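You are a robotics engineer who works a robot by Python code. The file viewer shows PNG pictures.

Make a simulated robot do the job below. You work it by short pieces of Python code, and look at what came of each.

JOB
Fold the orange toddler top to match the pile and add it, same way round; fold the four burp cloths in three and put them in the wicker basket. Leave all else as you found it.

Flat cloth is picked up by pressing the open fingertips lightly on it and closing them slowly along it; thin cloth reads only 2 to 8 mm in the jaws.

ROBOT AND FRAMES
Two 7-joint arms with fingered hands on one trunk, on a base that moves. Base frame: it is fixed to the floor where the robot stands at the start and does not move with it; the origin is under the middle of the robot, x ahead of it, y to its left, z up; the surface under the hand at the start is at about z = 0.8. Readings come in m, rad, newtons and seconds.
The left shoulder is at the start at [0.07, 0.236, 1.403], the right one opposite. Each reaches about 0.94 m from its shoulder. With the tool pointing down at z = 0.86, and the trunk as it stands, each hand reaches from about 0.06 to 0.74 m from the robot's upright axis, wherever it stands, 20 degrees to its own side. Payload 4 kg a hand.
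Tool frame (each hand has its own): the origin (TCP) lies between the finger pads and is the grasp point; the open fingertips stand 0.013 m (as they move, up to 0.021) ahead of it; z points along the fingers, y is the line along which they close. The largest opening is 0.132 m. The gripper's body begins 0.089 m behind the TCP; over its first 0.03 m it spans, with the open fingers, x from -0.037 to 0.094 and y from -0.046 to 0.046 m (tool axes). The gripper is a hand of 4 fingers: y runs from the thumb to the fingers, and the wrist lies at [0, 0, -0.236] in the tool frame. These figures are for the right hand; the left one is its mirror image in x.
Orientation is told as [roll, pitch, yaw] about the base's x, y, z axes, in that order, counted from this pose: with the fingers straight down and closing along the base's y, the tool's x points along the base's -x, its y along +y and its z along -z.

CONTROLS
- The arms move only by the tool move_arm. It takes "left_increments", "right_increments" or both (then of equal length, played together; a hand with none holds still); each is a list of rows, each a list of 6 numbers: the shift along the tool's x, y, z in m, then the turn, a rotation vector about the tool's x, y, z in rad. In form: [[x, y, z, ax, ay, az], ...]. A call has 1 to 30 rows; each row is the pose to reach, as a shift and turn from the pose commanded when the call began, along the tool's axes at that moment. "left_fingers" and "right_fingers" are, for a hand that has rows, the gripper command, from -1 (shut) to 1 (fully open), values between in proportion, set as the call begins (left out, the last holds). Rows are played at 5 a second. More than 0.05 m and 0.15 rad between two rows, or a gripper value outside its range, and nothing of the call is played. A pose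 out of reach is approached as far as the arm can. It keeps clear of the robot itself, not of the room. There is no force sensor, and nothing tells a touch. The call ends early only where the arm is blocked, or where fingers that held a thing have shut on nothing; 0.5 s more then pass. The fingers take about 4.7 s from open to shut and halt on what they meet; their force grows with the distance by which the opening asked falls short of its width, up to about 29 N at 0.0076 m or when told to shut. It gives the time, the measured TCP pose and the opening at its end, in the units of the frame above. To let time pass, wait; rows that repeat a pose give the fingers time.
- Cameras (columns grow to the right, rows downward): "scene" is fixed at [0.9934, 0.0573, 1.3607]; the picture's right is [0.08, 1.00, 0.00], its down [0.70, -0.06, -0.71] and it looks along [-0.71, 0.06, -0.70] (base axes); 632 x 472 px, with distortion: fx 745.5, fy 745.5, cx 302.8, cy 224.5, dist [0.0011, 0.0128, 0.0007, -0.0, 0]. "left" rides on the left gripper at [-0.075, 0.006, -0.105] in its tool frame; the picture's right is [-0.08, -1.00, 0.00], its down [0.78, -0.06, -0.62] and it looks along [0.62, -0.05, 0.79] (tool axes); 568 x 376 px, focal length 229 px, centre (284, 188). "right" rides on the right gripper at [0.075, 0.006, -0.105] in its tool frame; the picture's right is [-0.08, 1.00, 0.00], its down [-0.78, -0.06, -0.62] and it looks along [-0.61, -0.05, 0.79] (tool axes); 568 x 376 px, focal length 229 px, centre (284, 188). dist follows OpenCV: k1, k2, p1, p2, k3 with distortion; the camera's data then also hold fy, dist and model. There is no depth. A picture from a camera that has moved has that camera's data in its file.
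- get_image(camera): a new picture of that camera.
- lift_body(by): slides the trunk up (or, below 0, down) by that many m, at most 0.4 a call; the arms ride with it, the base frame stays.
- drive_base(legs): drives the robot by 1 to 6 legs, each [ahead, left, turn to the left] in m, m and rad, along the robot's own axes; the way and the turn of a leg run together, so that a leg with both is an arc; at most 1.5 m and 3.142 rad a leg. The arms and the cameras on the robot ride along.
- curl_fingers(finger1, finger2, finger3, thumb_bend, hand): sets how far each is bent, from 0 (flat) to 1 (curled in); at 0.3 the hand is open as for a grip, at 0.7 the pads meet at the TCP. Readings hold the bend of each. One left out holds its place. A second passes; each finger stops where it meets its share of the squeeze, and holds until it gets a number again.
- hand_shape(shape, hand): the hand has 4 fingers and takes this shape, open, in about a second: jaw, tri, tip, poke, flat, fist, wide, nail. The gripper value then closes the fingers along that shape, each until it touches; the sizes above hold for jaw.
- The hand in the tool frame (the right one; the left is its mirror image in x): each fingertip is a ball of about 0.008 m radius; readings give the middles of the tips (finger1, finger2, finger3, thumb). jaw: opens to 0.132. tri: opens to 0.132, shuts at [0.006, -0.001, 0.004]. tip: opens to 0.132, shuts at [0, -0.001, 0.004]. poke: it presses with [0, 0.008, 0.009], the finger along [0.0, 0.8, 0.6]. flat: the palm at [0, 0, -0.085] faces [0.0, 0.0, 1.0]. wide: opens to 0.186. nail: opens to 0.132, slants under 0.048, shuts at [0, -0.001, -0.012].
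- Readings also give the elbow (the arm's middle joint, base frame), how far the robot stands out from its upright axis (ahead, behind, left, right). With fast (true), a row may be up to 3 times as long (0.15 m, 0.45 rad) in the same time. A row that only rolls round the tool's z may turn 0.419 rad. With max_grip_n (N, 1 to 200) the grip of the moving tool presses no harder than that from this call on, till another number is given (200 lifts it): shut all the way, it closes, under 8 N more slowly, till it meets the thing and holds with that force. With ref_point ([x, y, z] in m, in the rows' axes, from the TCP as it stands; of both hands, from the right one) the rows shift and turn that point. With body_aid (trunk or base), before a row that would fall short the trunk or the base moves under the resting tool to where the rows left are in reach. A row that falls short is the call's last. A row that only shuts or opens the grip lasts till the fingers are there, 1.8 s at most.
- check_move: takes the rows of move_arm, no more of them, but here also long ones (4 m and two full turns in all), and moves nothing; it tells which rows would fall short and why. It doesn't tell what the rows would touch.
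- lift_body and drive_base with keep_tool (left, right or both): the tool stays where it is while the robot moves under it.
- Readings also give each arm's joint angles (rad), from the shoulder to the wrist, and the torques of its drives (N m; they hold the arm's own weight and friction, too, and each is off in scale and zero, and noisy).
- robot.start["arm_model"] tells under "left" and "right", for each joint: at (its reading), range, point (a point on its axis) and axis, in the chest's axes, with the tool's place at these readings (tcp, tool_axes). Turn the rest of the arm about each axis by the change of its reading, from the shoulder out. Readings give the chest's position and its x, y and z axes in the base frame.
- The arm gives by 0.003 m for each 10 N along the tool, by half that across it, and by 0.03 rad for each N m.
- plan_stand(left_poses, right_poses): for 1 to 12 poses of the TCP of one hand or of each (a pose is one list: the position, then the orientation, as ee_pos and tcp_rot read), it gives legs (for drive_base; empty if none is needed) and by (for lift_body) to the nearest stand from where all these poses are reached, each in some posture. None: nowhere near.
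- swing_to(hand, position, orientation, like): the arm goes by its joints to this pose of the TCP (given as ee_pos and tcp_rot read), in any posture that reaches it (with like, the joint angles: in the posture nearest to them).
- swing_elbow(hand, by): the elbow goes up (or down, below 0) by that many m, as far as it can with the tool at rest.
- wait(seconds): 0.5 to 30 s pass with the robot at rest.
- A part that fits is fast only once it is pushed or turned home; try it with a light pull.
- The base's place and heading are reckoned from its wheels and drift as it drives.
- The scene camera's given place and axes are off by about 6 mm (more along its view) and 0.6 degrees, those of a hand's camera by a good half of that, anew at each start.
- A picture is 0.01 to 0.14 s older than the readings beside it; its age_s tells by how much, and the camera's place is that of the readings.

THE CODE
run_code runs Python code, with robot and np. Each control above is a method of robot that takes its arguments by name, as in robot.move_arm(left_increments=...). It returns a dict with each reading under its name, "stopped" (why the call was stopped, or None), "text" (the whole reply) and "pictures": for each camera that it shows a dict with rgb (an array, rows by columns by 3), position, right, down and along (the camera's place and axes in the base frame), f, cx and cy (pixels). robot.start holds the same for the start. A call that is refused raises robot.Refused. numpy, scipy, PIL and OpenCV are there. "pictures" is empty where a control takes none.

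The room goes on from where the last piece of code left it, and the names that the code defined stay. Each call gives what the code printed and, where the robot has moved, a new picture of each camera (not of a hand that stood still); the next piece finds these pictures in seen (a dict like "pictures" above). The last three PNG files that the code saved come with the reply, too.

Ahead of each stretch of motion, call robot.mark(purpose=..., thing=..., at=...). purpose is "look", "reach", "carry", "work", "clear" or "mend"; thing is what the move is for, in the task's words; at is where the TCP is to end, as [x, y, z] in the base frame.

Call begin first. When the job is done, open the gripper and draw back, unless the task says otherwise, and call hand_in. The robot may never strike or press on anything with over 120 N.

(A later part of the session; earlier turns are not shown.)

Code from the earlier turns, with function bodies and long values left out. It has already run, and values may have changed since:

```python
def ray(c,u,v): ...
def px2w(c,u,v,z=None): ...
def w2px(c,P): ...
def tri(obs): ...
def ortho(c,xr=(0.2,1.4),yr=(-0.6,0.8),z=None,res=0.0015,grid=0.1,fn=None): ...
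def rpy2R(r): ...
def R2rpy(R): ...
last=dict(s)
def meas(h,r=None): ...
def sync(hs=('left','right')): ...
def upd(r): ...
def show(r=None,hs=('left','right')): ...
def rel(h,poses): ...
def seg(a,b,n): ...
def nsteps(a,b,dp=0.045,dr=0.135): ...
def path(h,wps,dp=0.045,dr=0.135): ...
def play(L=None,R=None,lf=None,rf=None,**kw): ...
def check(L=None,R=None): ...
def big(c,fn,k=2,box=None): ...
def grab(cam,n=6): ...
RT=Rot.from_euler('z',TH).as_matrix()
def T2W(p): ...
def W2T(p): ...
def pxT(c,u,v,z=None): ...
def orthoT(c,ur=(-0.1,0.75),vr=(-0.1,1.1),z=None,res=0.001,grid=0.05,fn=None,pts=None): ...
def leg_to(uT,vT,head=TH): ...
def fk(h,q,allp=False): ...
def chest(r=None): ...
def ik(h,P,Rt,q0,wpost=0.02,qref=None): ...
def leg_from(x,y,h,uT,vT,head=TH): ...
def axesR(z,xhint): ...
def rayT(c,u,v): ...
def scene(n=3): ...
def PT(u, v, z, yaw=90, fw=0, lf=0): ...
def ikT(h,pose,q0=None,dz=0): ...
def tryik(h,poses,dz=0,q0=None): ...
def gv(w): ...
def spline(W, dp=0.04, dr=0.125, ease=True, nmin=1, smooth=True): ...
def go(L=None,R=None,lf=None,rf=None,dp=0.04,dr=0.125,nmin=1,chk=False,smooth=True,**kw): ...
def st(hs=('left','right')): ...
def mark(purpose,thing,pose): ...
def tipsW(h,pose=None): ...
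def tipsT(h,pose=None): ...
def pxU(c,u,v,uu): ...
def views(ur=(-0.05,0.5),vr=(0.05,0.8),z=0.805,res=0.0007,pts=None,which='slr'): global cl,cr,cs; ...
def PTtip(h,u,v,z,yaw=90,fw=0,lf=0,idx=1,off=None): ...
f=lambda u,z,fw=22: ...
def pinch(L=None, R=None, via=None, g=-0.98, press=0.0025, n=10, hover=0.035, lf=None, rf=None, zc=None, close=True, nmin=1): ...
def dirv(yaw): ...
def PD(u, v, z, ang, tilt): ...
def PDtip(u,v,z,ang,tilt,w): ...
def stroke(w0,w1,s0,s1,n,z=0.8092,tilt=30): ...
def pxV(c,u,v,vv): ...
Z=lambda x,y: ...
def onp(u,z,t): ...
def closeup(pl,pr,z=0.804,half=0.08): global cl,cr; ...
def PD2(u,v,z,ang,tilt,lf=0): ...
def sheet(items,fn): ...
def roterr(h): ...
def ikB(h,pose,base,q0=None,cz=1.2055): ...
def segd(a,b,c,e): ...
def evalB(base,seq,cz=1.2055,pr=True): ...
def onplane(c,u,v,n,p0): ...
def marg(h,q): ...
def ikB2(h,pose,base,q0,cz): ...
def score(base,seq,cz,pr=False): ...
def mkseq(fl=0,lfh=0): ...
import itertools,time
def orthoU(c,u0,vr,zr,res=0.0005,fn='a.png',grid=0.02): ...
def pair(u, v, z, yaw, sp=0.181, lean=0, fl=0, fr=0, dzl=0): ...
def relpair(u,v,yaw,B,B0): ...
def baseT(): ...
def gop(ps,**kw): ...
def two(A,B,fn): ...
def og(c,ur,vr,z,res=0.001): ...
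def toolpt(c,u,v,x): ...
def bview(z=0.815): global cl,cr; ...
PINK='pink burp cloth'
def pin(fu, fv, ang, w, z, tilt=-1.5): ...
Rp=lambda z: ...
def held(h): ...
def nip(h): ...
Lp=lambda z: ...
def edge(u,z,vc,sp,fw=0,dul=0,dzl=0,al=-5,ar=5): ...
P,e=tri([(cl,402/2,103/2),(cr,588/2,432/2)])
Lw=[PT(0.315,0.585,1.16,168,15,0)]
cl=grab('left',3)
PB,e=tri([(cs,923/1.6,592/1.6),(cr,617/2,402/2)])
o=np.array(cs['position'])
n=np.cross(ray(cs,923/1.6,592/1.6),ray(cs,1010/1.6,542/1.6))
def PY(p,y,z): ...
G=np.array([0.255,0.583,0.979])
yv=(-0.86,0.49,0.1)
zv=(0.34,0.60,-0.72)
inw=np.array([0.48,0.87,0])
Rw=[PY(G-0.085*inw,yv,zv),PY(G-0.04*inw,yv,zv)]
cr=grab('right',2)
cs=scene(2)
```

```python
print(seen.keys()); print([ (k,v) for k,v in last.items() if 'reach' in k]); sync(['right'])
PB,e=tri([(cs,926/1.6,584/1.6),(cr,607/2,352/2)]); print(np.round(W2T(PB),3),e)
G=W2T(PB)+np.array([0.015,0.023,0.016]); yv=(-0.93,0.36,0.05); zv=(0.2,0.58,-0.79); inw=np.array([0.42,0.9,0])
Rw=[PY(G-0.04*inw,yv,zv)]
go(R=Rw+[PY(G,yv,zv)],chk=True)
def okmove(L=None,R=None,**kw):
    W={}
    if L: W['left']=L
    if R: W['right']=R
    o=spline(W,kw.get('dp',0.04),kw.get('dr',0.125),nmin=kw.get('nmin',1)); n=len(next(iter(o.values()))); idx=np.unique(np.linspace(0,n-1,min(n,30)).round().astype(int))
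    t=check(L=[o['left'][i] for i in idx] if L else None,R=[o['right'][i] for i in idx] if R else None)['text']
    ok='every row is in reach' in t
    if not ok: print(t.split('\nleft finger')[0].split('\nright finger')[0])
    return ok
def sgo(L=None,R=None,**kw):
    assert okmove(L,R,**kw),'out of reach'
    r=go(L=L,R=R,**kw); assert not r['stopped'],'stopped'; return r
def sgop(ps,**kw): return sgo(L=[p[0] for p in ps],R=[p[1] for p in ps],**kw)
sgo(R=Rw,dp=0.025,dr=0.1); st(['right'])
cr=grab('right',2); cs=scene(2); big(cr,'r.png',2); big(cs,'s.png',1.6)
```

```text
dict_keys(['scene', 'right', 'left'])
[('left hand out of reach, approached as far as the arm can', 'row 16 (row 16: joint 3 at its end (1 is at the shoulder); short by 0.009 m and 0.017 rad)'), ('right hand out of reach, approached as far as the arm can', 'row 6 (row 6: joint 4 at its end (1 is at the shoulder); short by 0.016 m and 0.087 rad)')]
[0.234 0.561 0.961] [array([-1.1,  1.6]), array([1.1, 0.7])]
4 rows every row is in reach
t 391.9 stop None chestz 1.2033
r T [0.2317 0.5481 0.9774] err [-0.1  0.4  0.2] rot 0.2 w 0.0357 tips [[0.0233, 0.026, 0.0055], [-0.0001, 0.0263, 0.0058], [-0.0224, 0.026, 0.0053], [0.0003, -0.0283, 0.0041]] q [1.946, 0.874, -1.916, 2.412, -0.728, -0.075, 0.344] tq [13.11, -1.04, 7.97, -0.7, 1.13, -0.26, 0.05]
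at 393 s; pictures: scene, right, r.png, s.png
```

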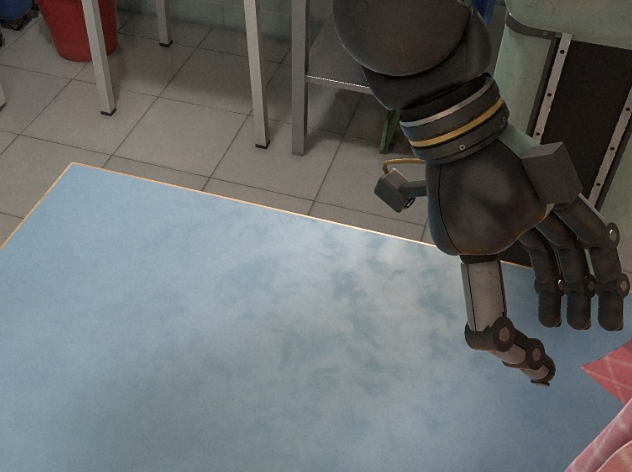

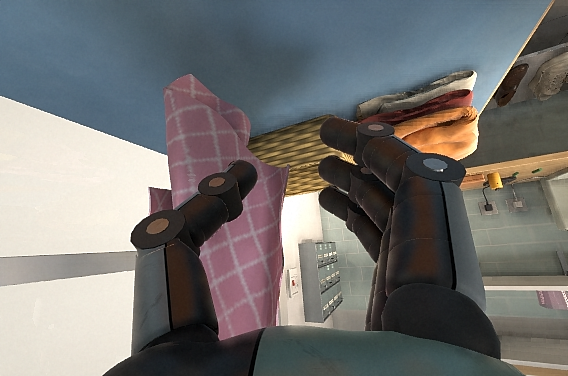

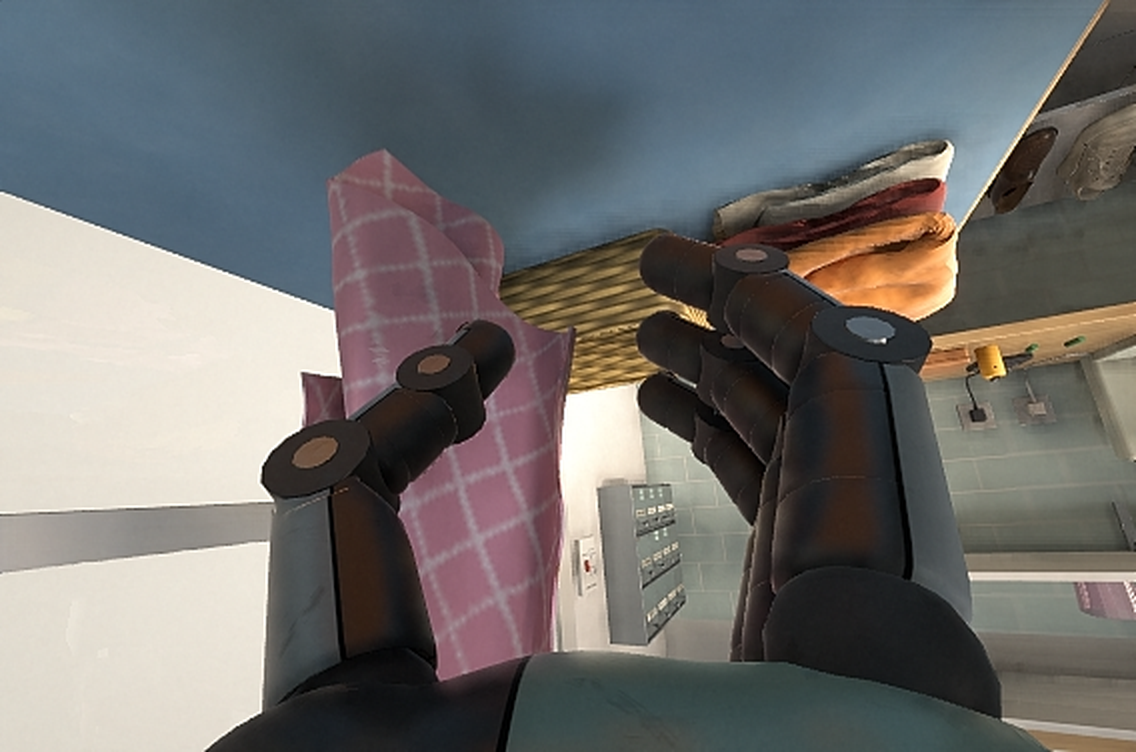

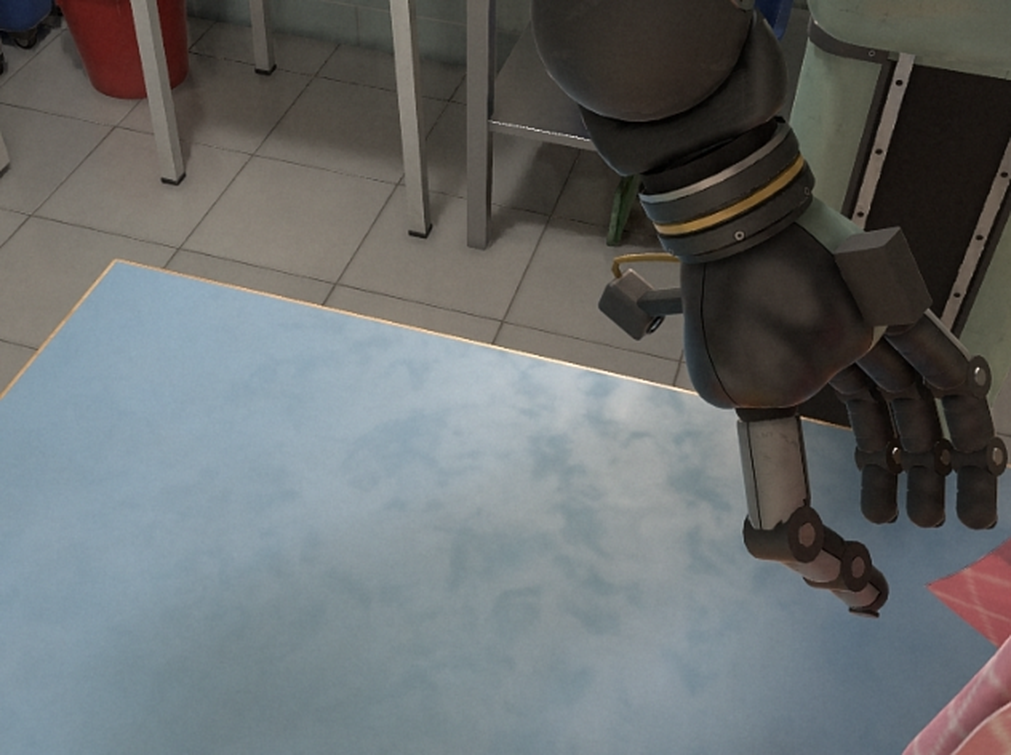

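```python
Gp=PY(G+np.array([0.001,0.002,0]),yv,zv)
sgo(R=[Gp],dp=0.02)
cr=grab('right',1); big(cr,'a.png',2)
play(R=[Gp]*7,rf=-0.98,max_grip_n=15); st(['right']); print(held('right'))
cr=grab('right',2); cs=scene(2); big(cr,'r.png',2); big(cs,'s.png',1.6)
```

```text
t 397.6 stop None chestz 1.2049
r T [0.2493 0.5859 0.9774] err [-0.4  0.2  0.2] rot 0.2 w 0.0 tips [[0.0229, -0.0071, 0.0013], [0.0005, 0.0116, 0.0096], [-0.0239, -0.0052, 0.0018], [0.0001, -0.0043, 0.003]] q [1.923, 0.735, -1.901, 2.321, -0.709, -0.098, 0.393] tq [14.63, -0.95, 8.4, -0.95, 1.07, -0.2, 0.08]
0.0172
at 398 s; pictures: scene, right, a.png, r.png, s.png
```

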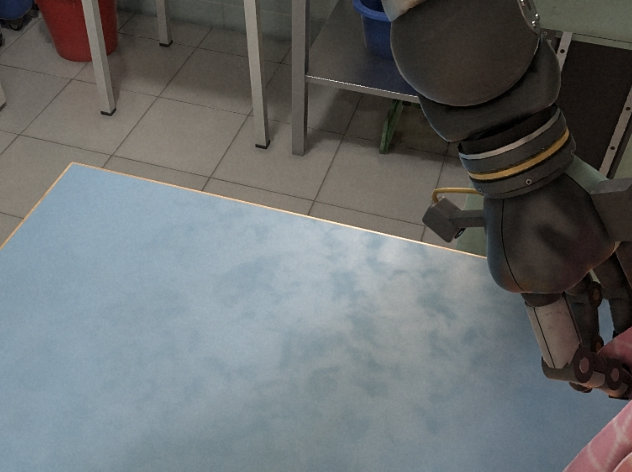

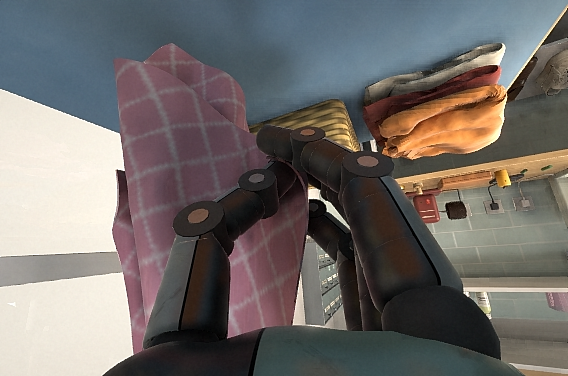

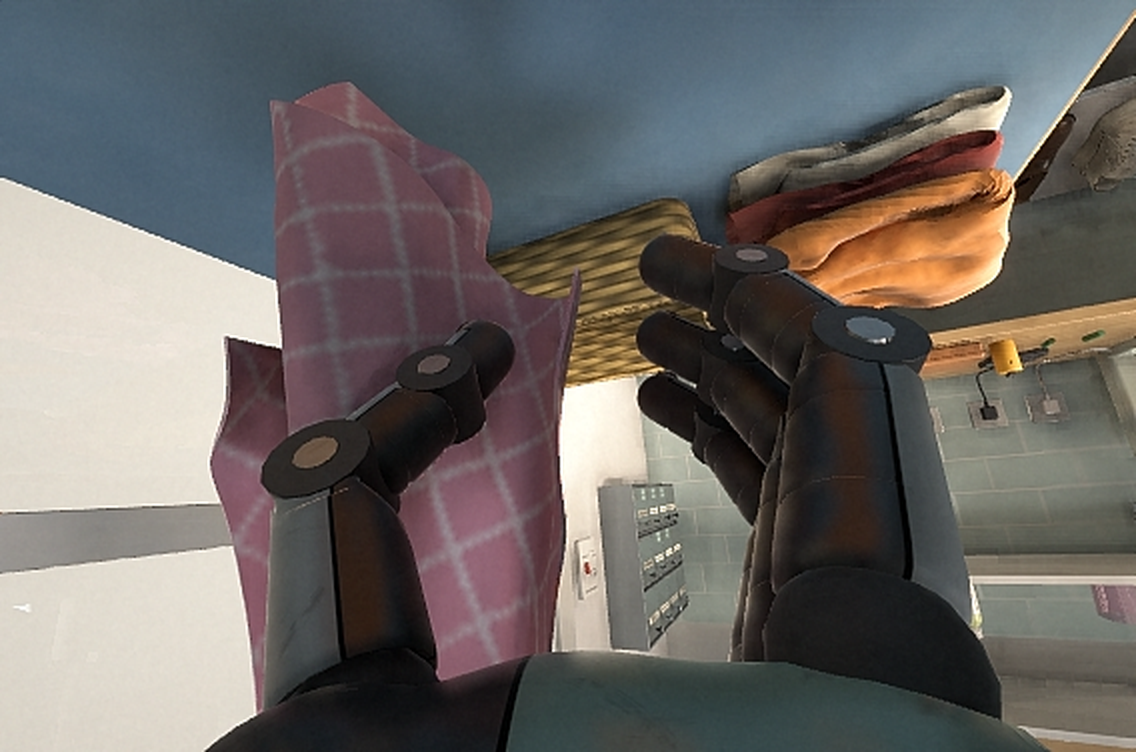

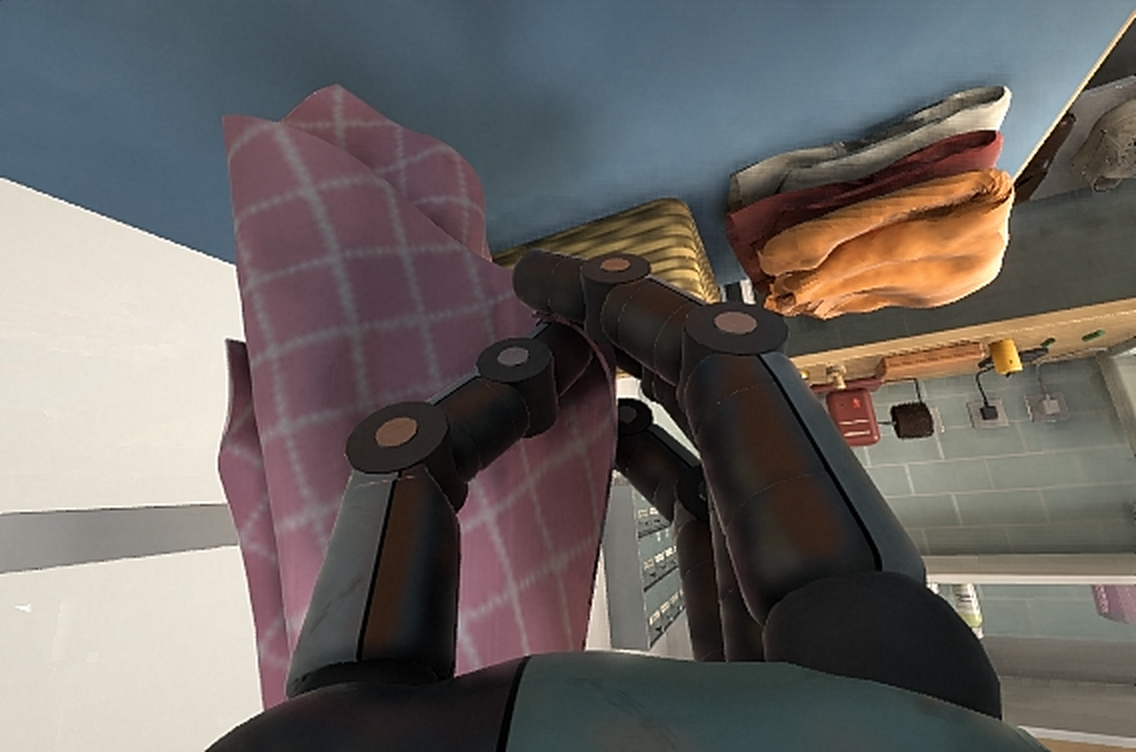

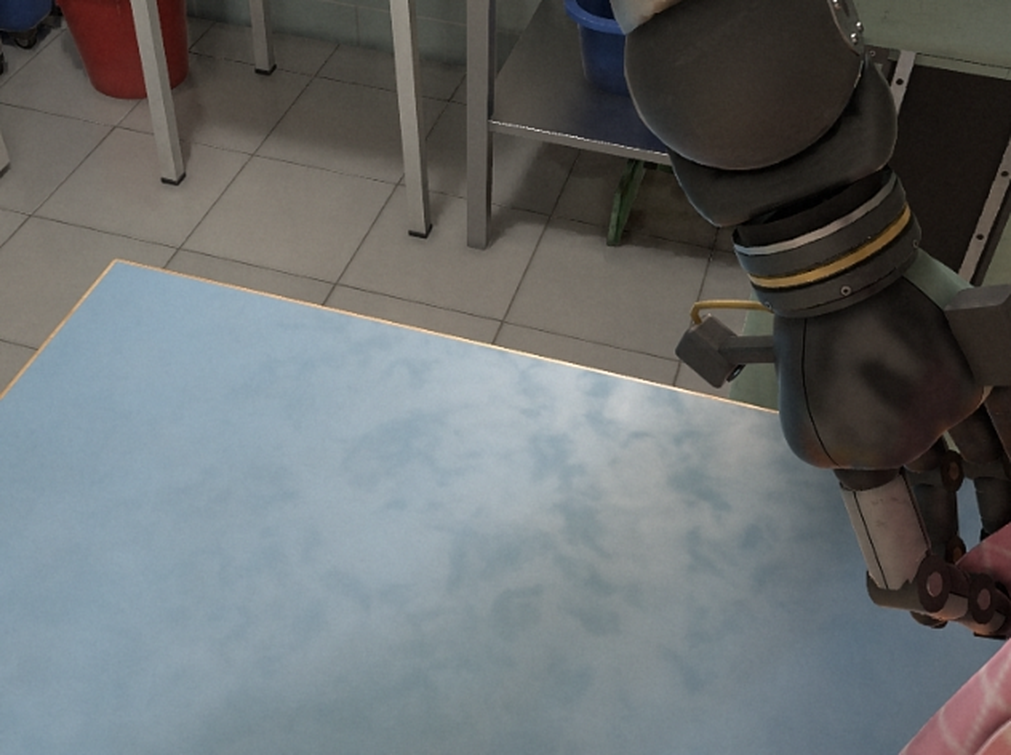

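```python
for h in ('right','left'):
    upd(robot.curl_fingers(finger1=0.66,finger3=0.66,hand=h)); print(h,held(h),last[h+'_fingertips'])
Lw=[PT(0.345,0.635,1.14,180,12,0),PT(0.375,0.675,1.105,195,8,0),PT(0.40,0.685,1.075,210,5,0)]
Rw=[PY((0.30,0.53,0.995),(-0.97,0.22,0),(0.13,0.48,-0.86)),PT(0.355,0.485,1.035,88,4,20),PT(0.40,0.48,1.075,90,3,10)]
o=spline({'left':Lw,'right':Rw},0.022,0.09); print([round(np.linalg.norm(a[0]-b[0]),3) for a,b in zip(o['left'],o['right'])])
mark('work',PINK,Lw[-1])
sgo(L=Lw,R=Rw,dp=0.022,dr=0.09); st(); print(held('left'),held('right'))
time.sleep(1.5); cl=grab('left',3); cr=grab('right',2); big(cl,'l.png',2); big(cr,'r.png',2)
```

```text
right 0.0172 [[0.0232, 0.0066, 0.0039], [0.0005, 0.0116, 0.0096], [-0.0228, 0.0115, 0.0055], [0.0001, -0.0043, 0.003]]
left 0.0184 [[-0.0227, 0.0143, 0.0053], [0.0, 0.0119, 0.0059], [0.0227, 0.014, 0.0048], [-0.0004, -0.0059, 0.0012]]
[np.float64(0.19), np.float64(0.186), np.float64(0.184), np.float64(0.184), np.float64(0.187), np.float64(0.193), np.float64(0.199), np.float64(0.203), np.float64(0.203), np.float64(0.204), np.float64(0.205), np.float64(0.205)]
t 403.8 stop None chestz 1.2051
l T [0.3993 0.6836 1.0755] err [-0.7 -1.4  0.5] rot 0.4 w 0.0162 tips [[-0.0228, 0.0152, 0.0057], [-0.0003, 0.0136, 0.0057], [0.0227, 0.014, 0.0048], [-0.0004, -0.0059, 0.0012]] q [2.276, 0.278, -2.112, 1.531, -1.248, 0.595, 1.705] tq [22.06, 0.53, 8.08, -5.83, -0.03, -0.18, -0.19]
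r T [0.3993 0.4819 1.0763] err [-0.7  1.9  1.3] rot 0.5 w 0.0146 tips [[0.023, 0.0149, 0.0048], [0.0007, 0.0114, 0.009], [-0.0238, 0.0148, 0.0045], [0.0004, -0.0026, 0.003]] q [2.244, 0.396, -2.073, 1.559, -1.154, 0.632, -0.377] tq [19.15, 0.24, 7.06, -4.54, 0.09, -0.13, 0.1]
0.02 0.0152
at 406 s; pictures: scene, right, left, l.png, r.png
```

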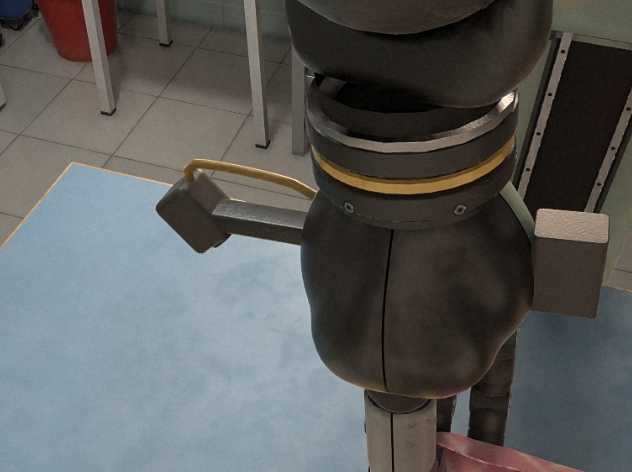

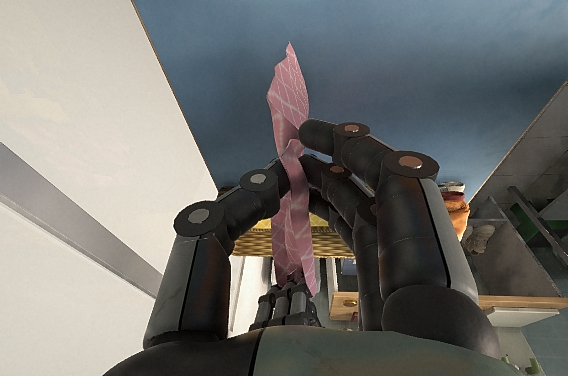

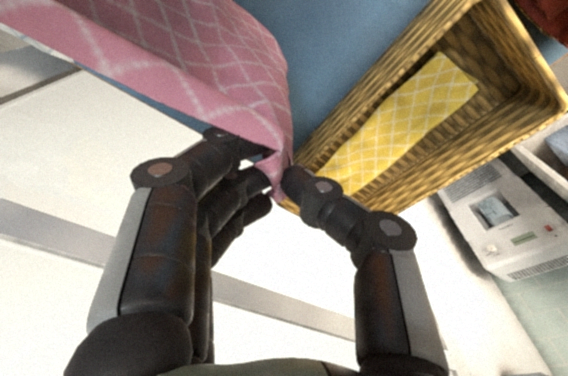

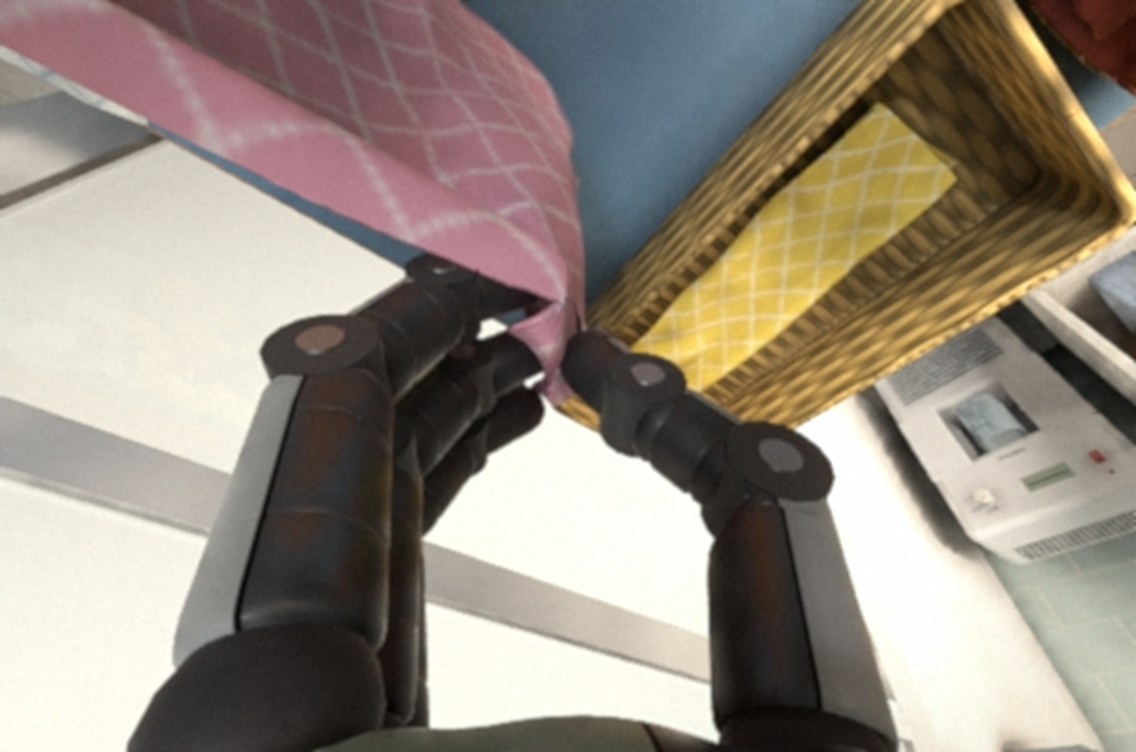

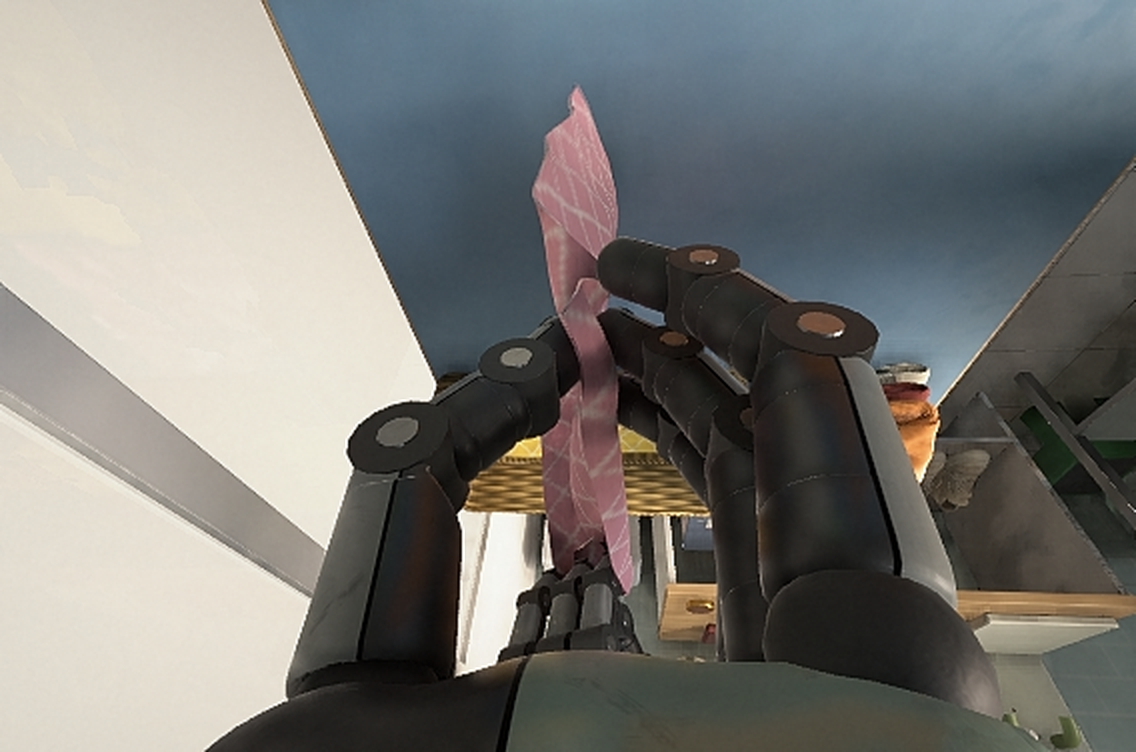

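```python
def e2(u,z,yl=240,sp=0.207,vc=0.5825,fw=0,lfr=0): return [PT(u,vc+sp/2,z,yl,fw,0),PT(u,vc-sp/2,z,90,fw,lfr)]
ps=[e2(0.44,1.066,222,0.205,fw=3,lfr=6),e2(0.42,1.035,232,0.206,fw=2,lfr=4),e2(0.33,0.96,240),e2(0.25,0.895),e2(0.215,0.88)]
sgop(ps,dp=0.02,dr=0.09); st(); print(held('left'),held('right'))
views((0.1,0.5),(0.38,0.78),0.805,0.0006); big(cr,'l.png',2)
```

```text
t 411.0 stop None chestz 1.2049
l T [0.2145 0.6857 0.8803] err [-0.5 -0.3  0.3] rot 0.2 w 0.0161 tips [[-0.0228, 0.0152, 0.0057], [-0.0003, 0.0136, 0.0057], [0.0227, 0.014, 0.0048], [-0.0007, -0.0048, 0.0015]] q [1.941, 0.463, -2.037, 2.199, -1.143, 0.094, 2.719] tq [18.94, -1.42, 8.82, -0.08, -0.09, 0.14, -0.19]
r T [0.2157 0.4802 0.8802] err [0.7 1.2 0.2] rot 0.3 w 0.0146 tips [[0.023, 0.0149, 0.0048], [0.0007, 0.0114, 0.009], [-0.0238, 0.0148, 0.0045], [0.0004, -0.0026, 0.003]] q [2.002, 0.408, -2.108, 2.194, -1.059, 0.119, 0.138] tq [15.79, -0.08, 7.25, -0.86, -0.04, -0.05, 0.1]
0.0189 0.0152
at 411 s; pictures: scene, right, left, s.png, r.png, l.png
```

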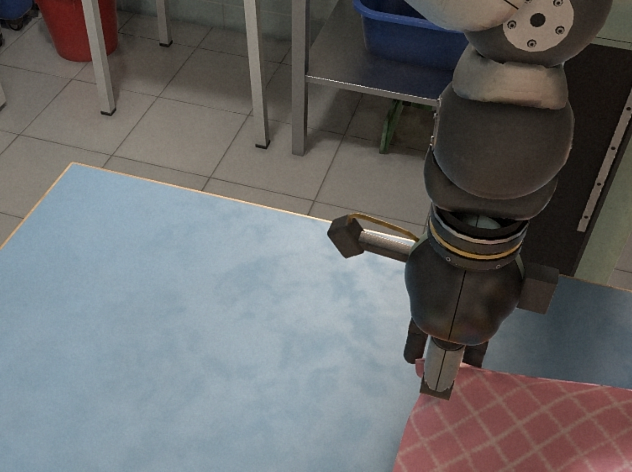

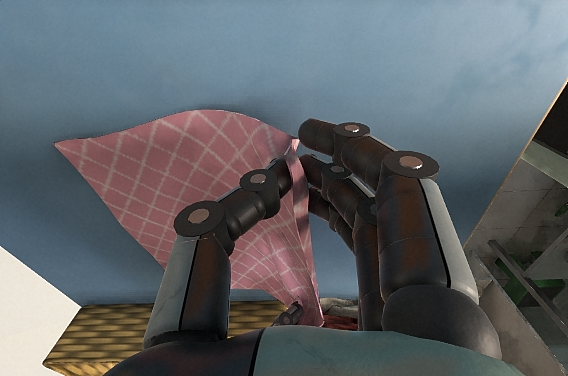

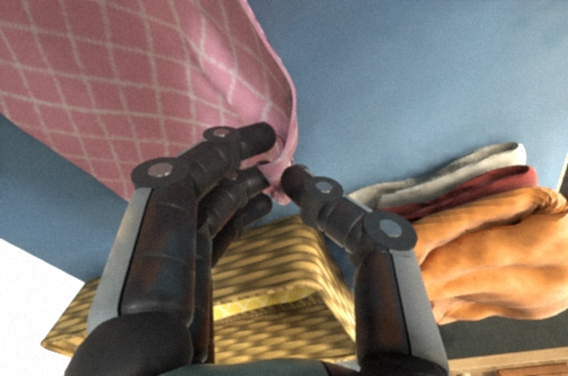

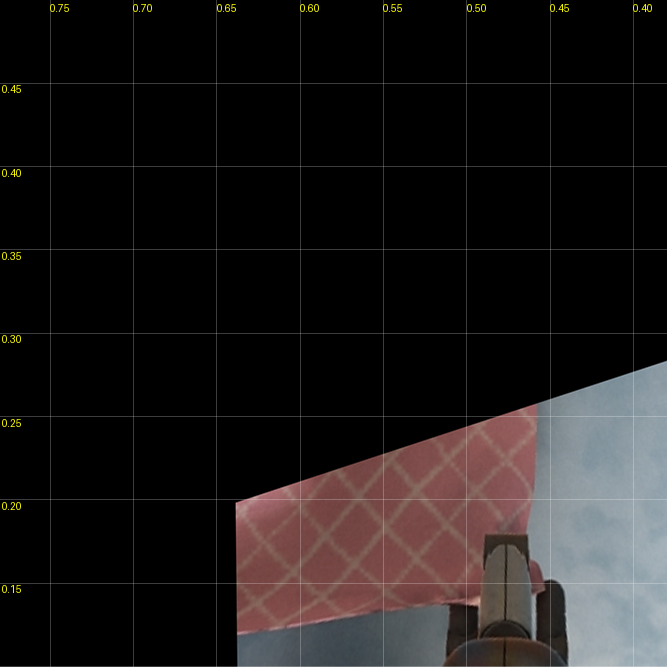

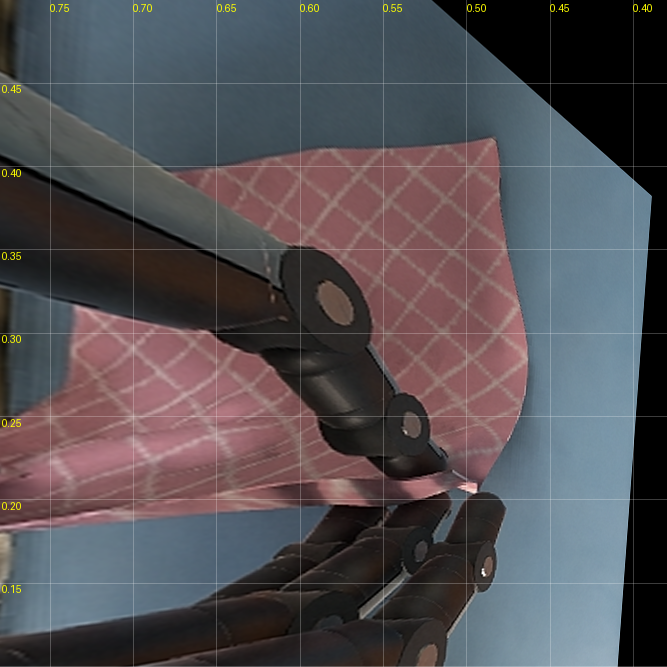

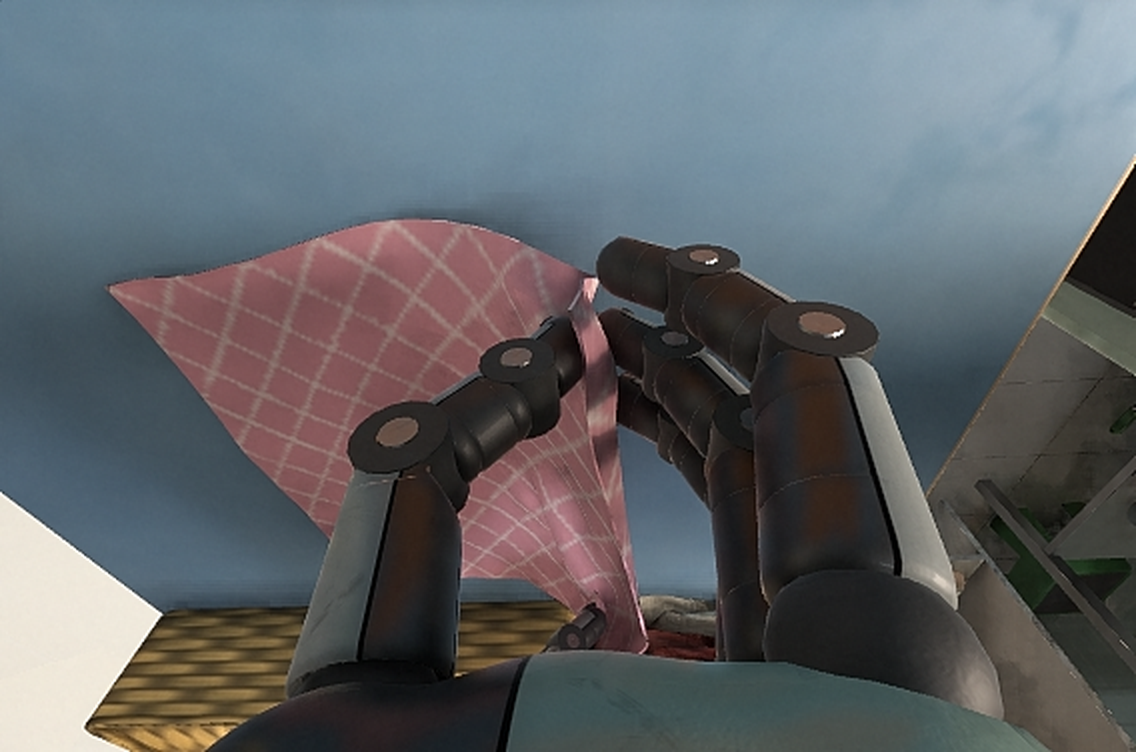

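```python
two(orthoT(cl,(0.1,0.5),(0.42,0.82),0.804,0.0007,grid=0.02),orthoT(cr,(0.1,0.5),(0.42,0.82),0.804,0.0007,grid=0.02),'a.png'); big(cl,'l.png',2)
```

```text
at 411 s; pictures: a.png, l.png
```

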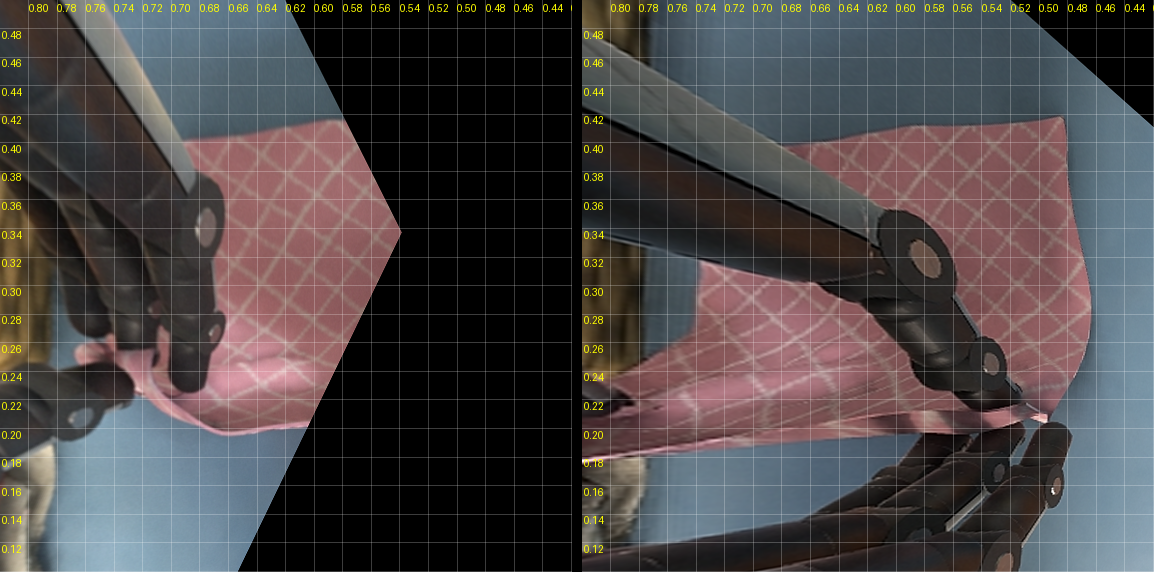

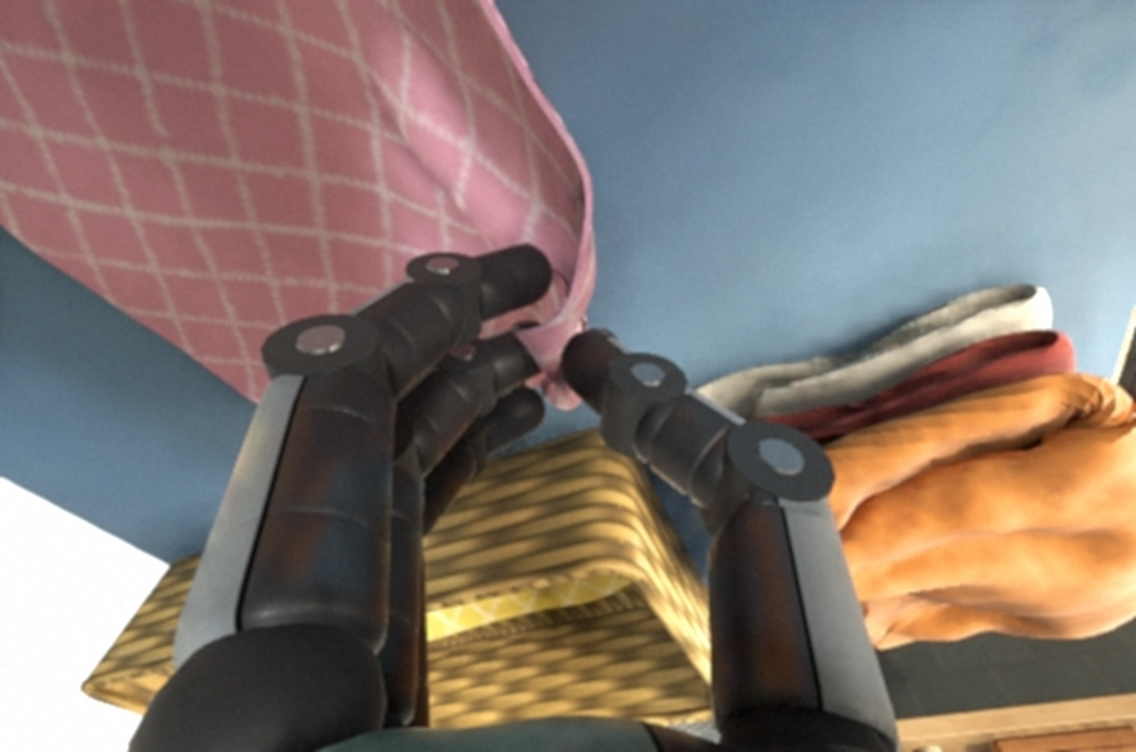

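```python
Lw=[PT(0.232,0.689,0.872,243),PT(0.254,0.693,0.848,246),PT(0.262,0.695,0.828,247)]
Rw=[PT(0.25,0.482,0.873,93),PT(0.282,0.485,0.849,96),PT(0.293,0.487,0.828,97)]
sgo(L=Lw,R=Rw,dp=0.016,dr=0.09); st(); print(held('left'),held('right'))
cl=grab('left',4); cr=grab('right',2); cs=scene(2)
two(orthoT(cl,(0.1,0.5),(0.42,0.82),0.807,0.0007,grid=0.02),orthoT(cr,(0.1,0.5),(0.42,0.82),0.807,0.0007,grid=0.02),'a.png'); big(cl,'l.png',2); big(cr,'r.png',2)
```

```text
t 413.8 stop None chestz 1.2048
l T [0.2614 0.6936 0.8289] err [-0.6 -1.4  0.9] rot 0.4 w 0.016 tips [[-0.0228, 0.0152, 0.0057], [-0.0003, 0.0136, 0.0057], [0.0227, 0.014, 0.0048], [-0.0007, -0.0048, 0.0015]] q [1.834, 0.438, -2.112, 1.995, -1.089, 0.047, 2.663] tq [19.86, -1.92, 9.06, -0.31, -0.13, 0.1, -0.2]
r T [0.294  0.4875 0.8287] err [1.  0.5 0.7] rot 0.6 w 0.0146 tips [[0.023, 0.0149, 0.0048], [0.0007, 0.0114, 0.009], [-0.0238, 0.0148, 0.0045], [0.0004, -0.0026, 0.003]] q [1.892, 0.314, -2.203, 1.874, -0.984, 0.133, -0.19] tq [18.58, 1.04, 7.35, -0.98, -0.1, -0.08, 0.1]
0.0189 0.0152
at 414 s; pictures: scene, right, left, a.png, l.png, r.png
```

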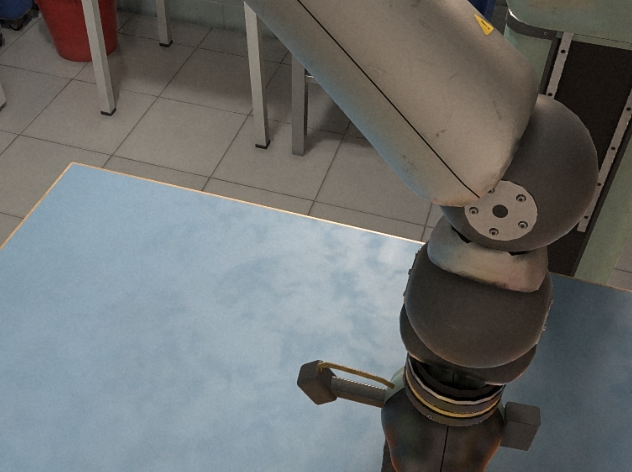

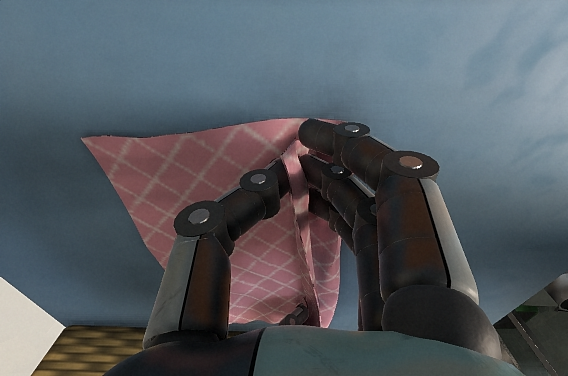

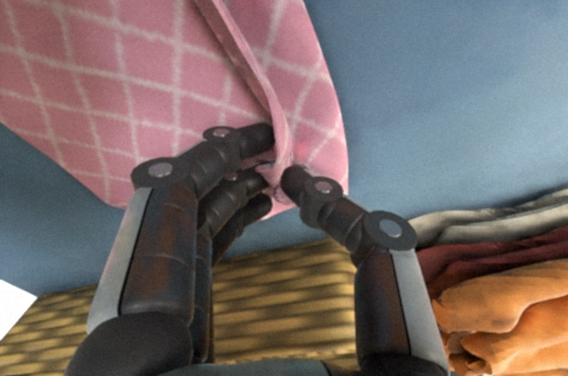

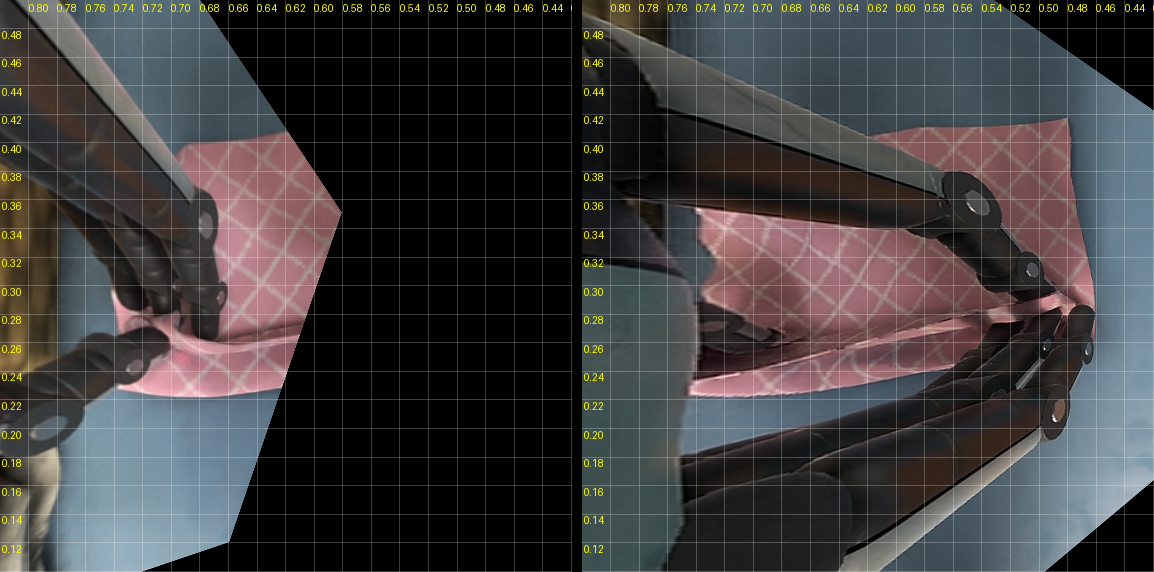

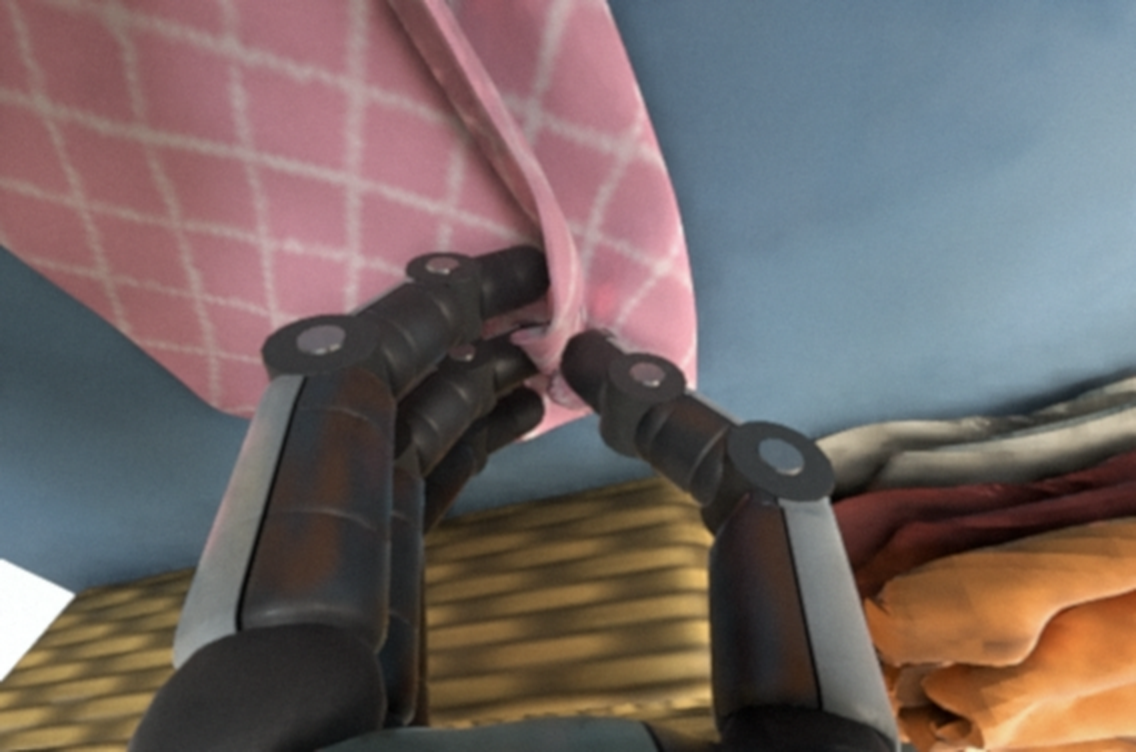

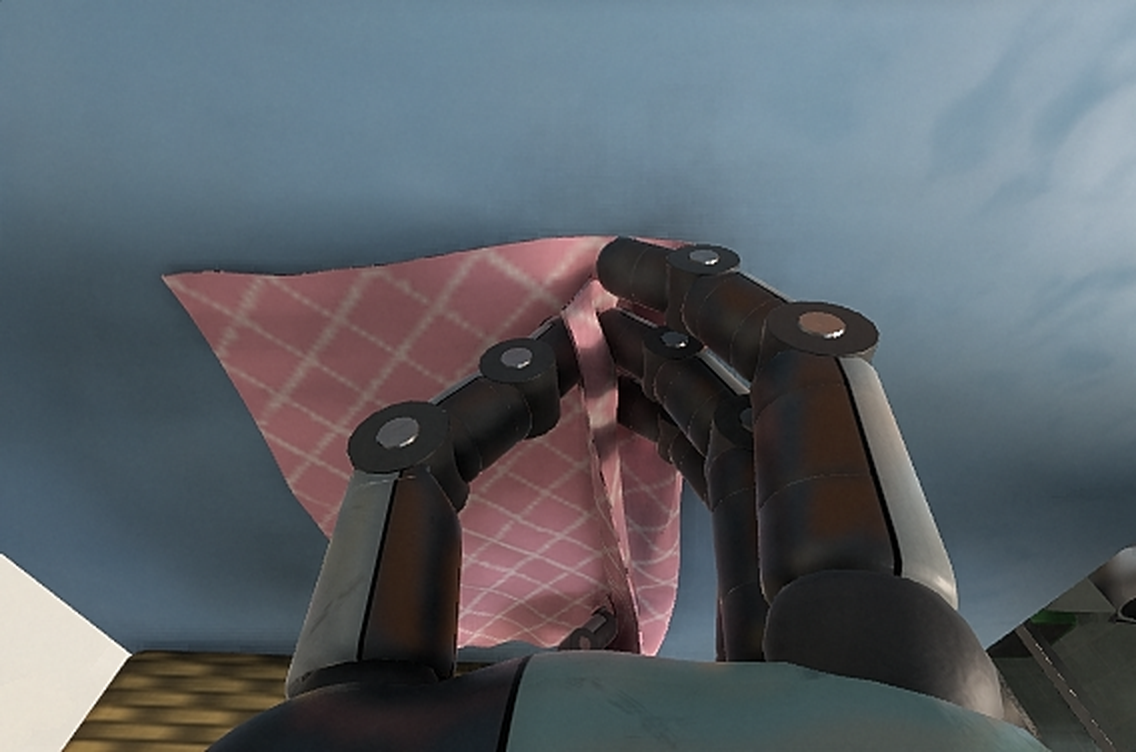

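```python
Lw=[PT(0.268,0.696,0.827,247),PT(0.298,0.702,0.827,247),PT(0.305,0.702,0.865,240),PT(0.26,0.69,0.90,170),PT(0.235,0.688,0.90,99)]
Rw=[PT(0.297,0.487,0.827,97),PT(0.322,0.489,0.827,97),PT(0.328,0.492,0.865,97),PT(0.29,0.50,0.90,98),PT(0.26,0.508,0.90,99)]
mark('clear',PINK,Lw[-1])
sgo(L=Lw,R=Rw,lf=gv(0.028),rf=gv(0.028),dp=[0.002,0.012,0.025,0.04,0.04],dr=0.14); st()
cl=grab('left',4); cr=grab('right',2); cs=scene(2)
two(orthoT(cl,(0.1,0.5),(0.42,0.82),0.807,0.0007,grid=0.02),orthoT(cr,(0.1,0.5),(0.42,0.82),0.807,0.0007,grid=0.02),'a.png'); big(cl,'l.png',2); big(cr,'r.png',2)
```

```text
t 420.2 stop None chestz 1.2056
l T [0.2352 0.6869 0.9   ] err [ 0.2 -1.1  0. ] rot 0.2 w 0.028 tips [[-0.0233, 0.0216, 0.0062], [-0.0002, 0.0217, 0.0048], [0.0235, 0.0218, 0.0049], [0.0001, -0.0243, 0.0028]] q [2.124, 0.393, -2.206, 2.157, -0.967, 0.213, 0.244] tq [19.0, -1.77, 7.95, -1.8, 0.09, -0.02, -0.21]
r T [0.2609 0.5085 0.9002] err [0.9 0.5 0.2] rot 0.6 w 0.028 tips [[0.0234, 0.022, 0.006], [0.0004, 0.0226, 0.0046], [-0.0234, 0.0221, 0.0054], [0.001, -0.0237, 0.0044]] q [2.023, 0.323, -2.089, 2.018, -1.068, 0.225, -0.087] tq [17.42, 1.7, 7.38, -1.97, -0.02, 0.08, 0.03]
at 420 s; pictures: scene, right, left, a.png, l.png, r.png
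```

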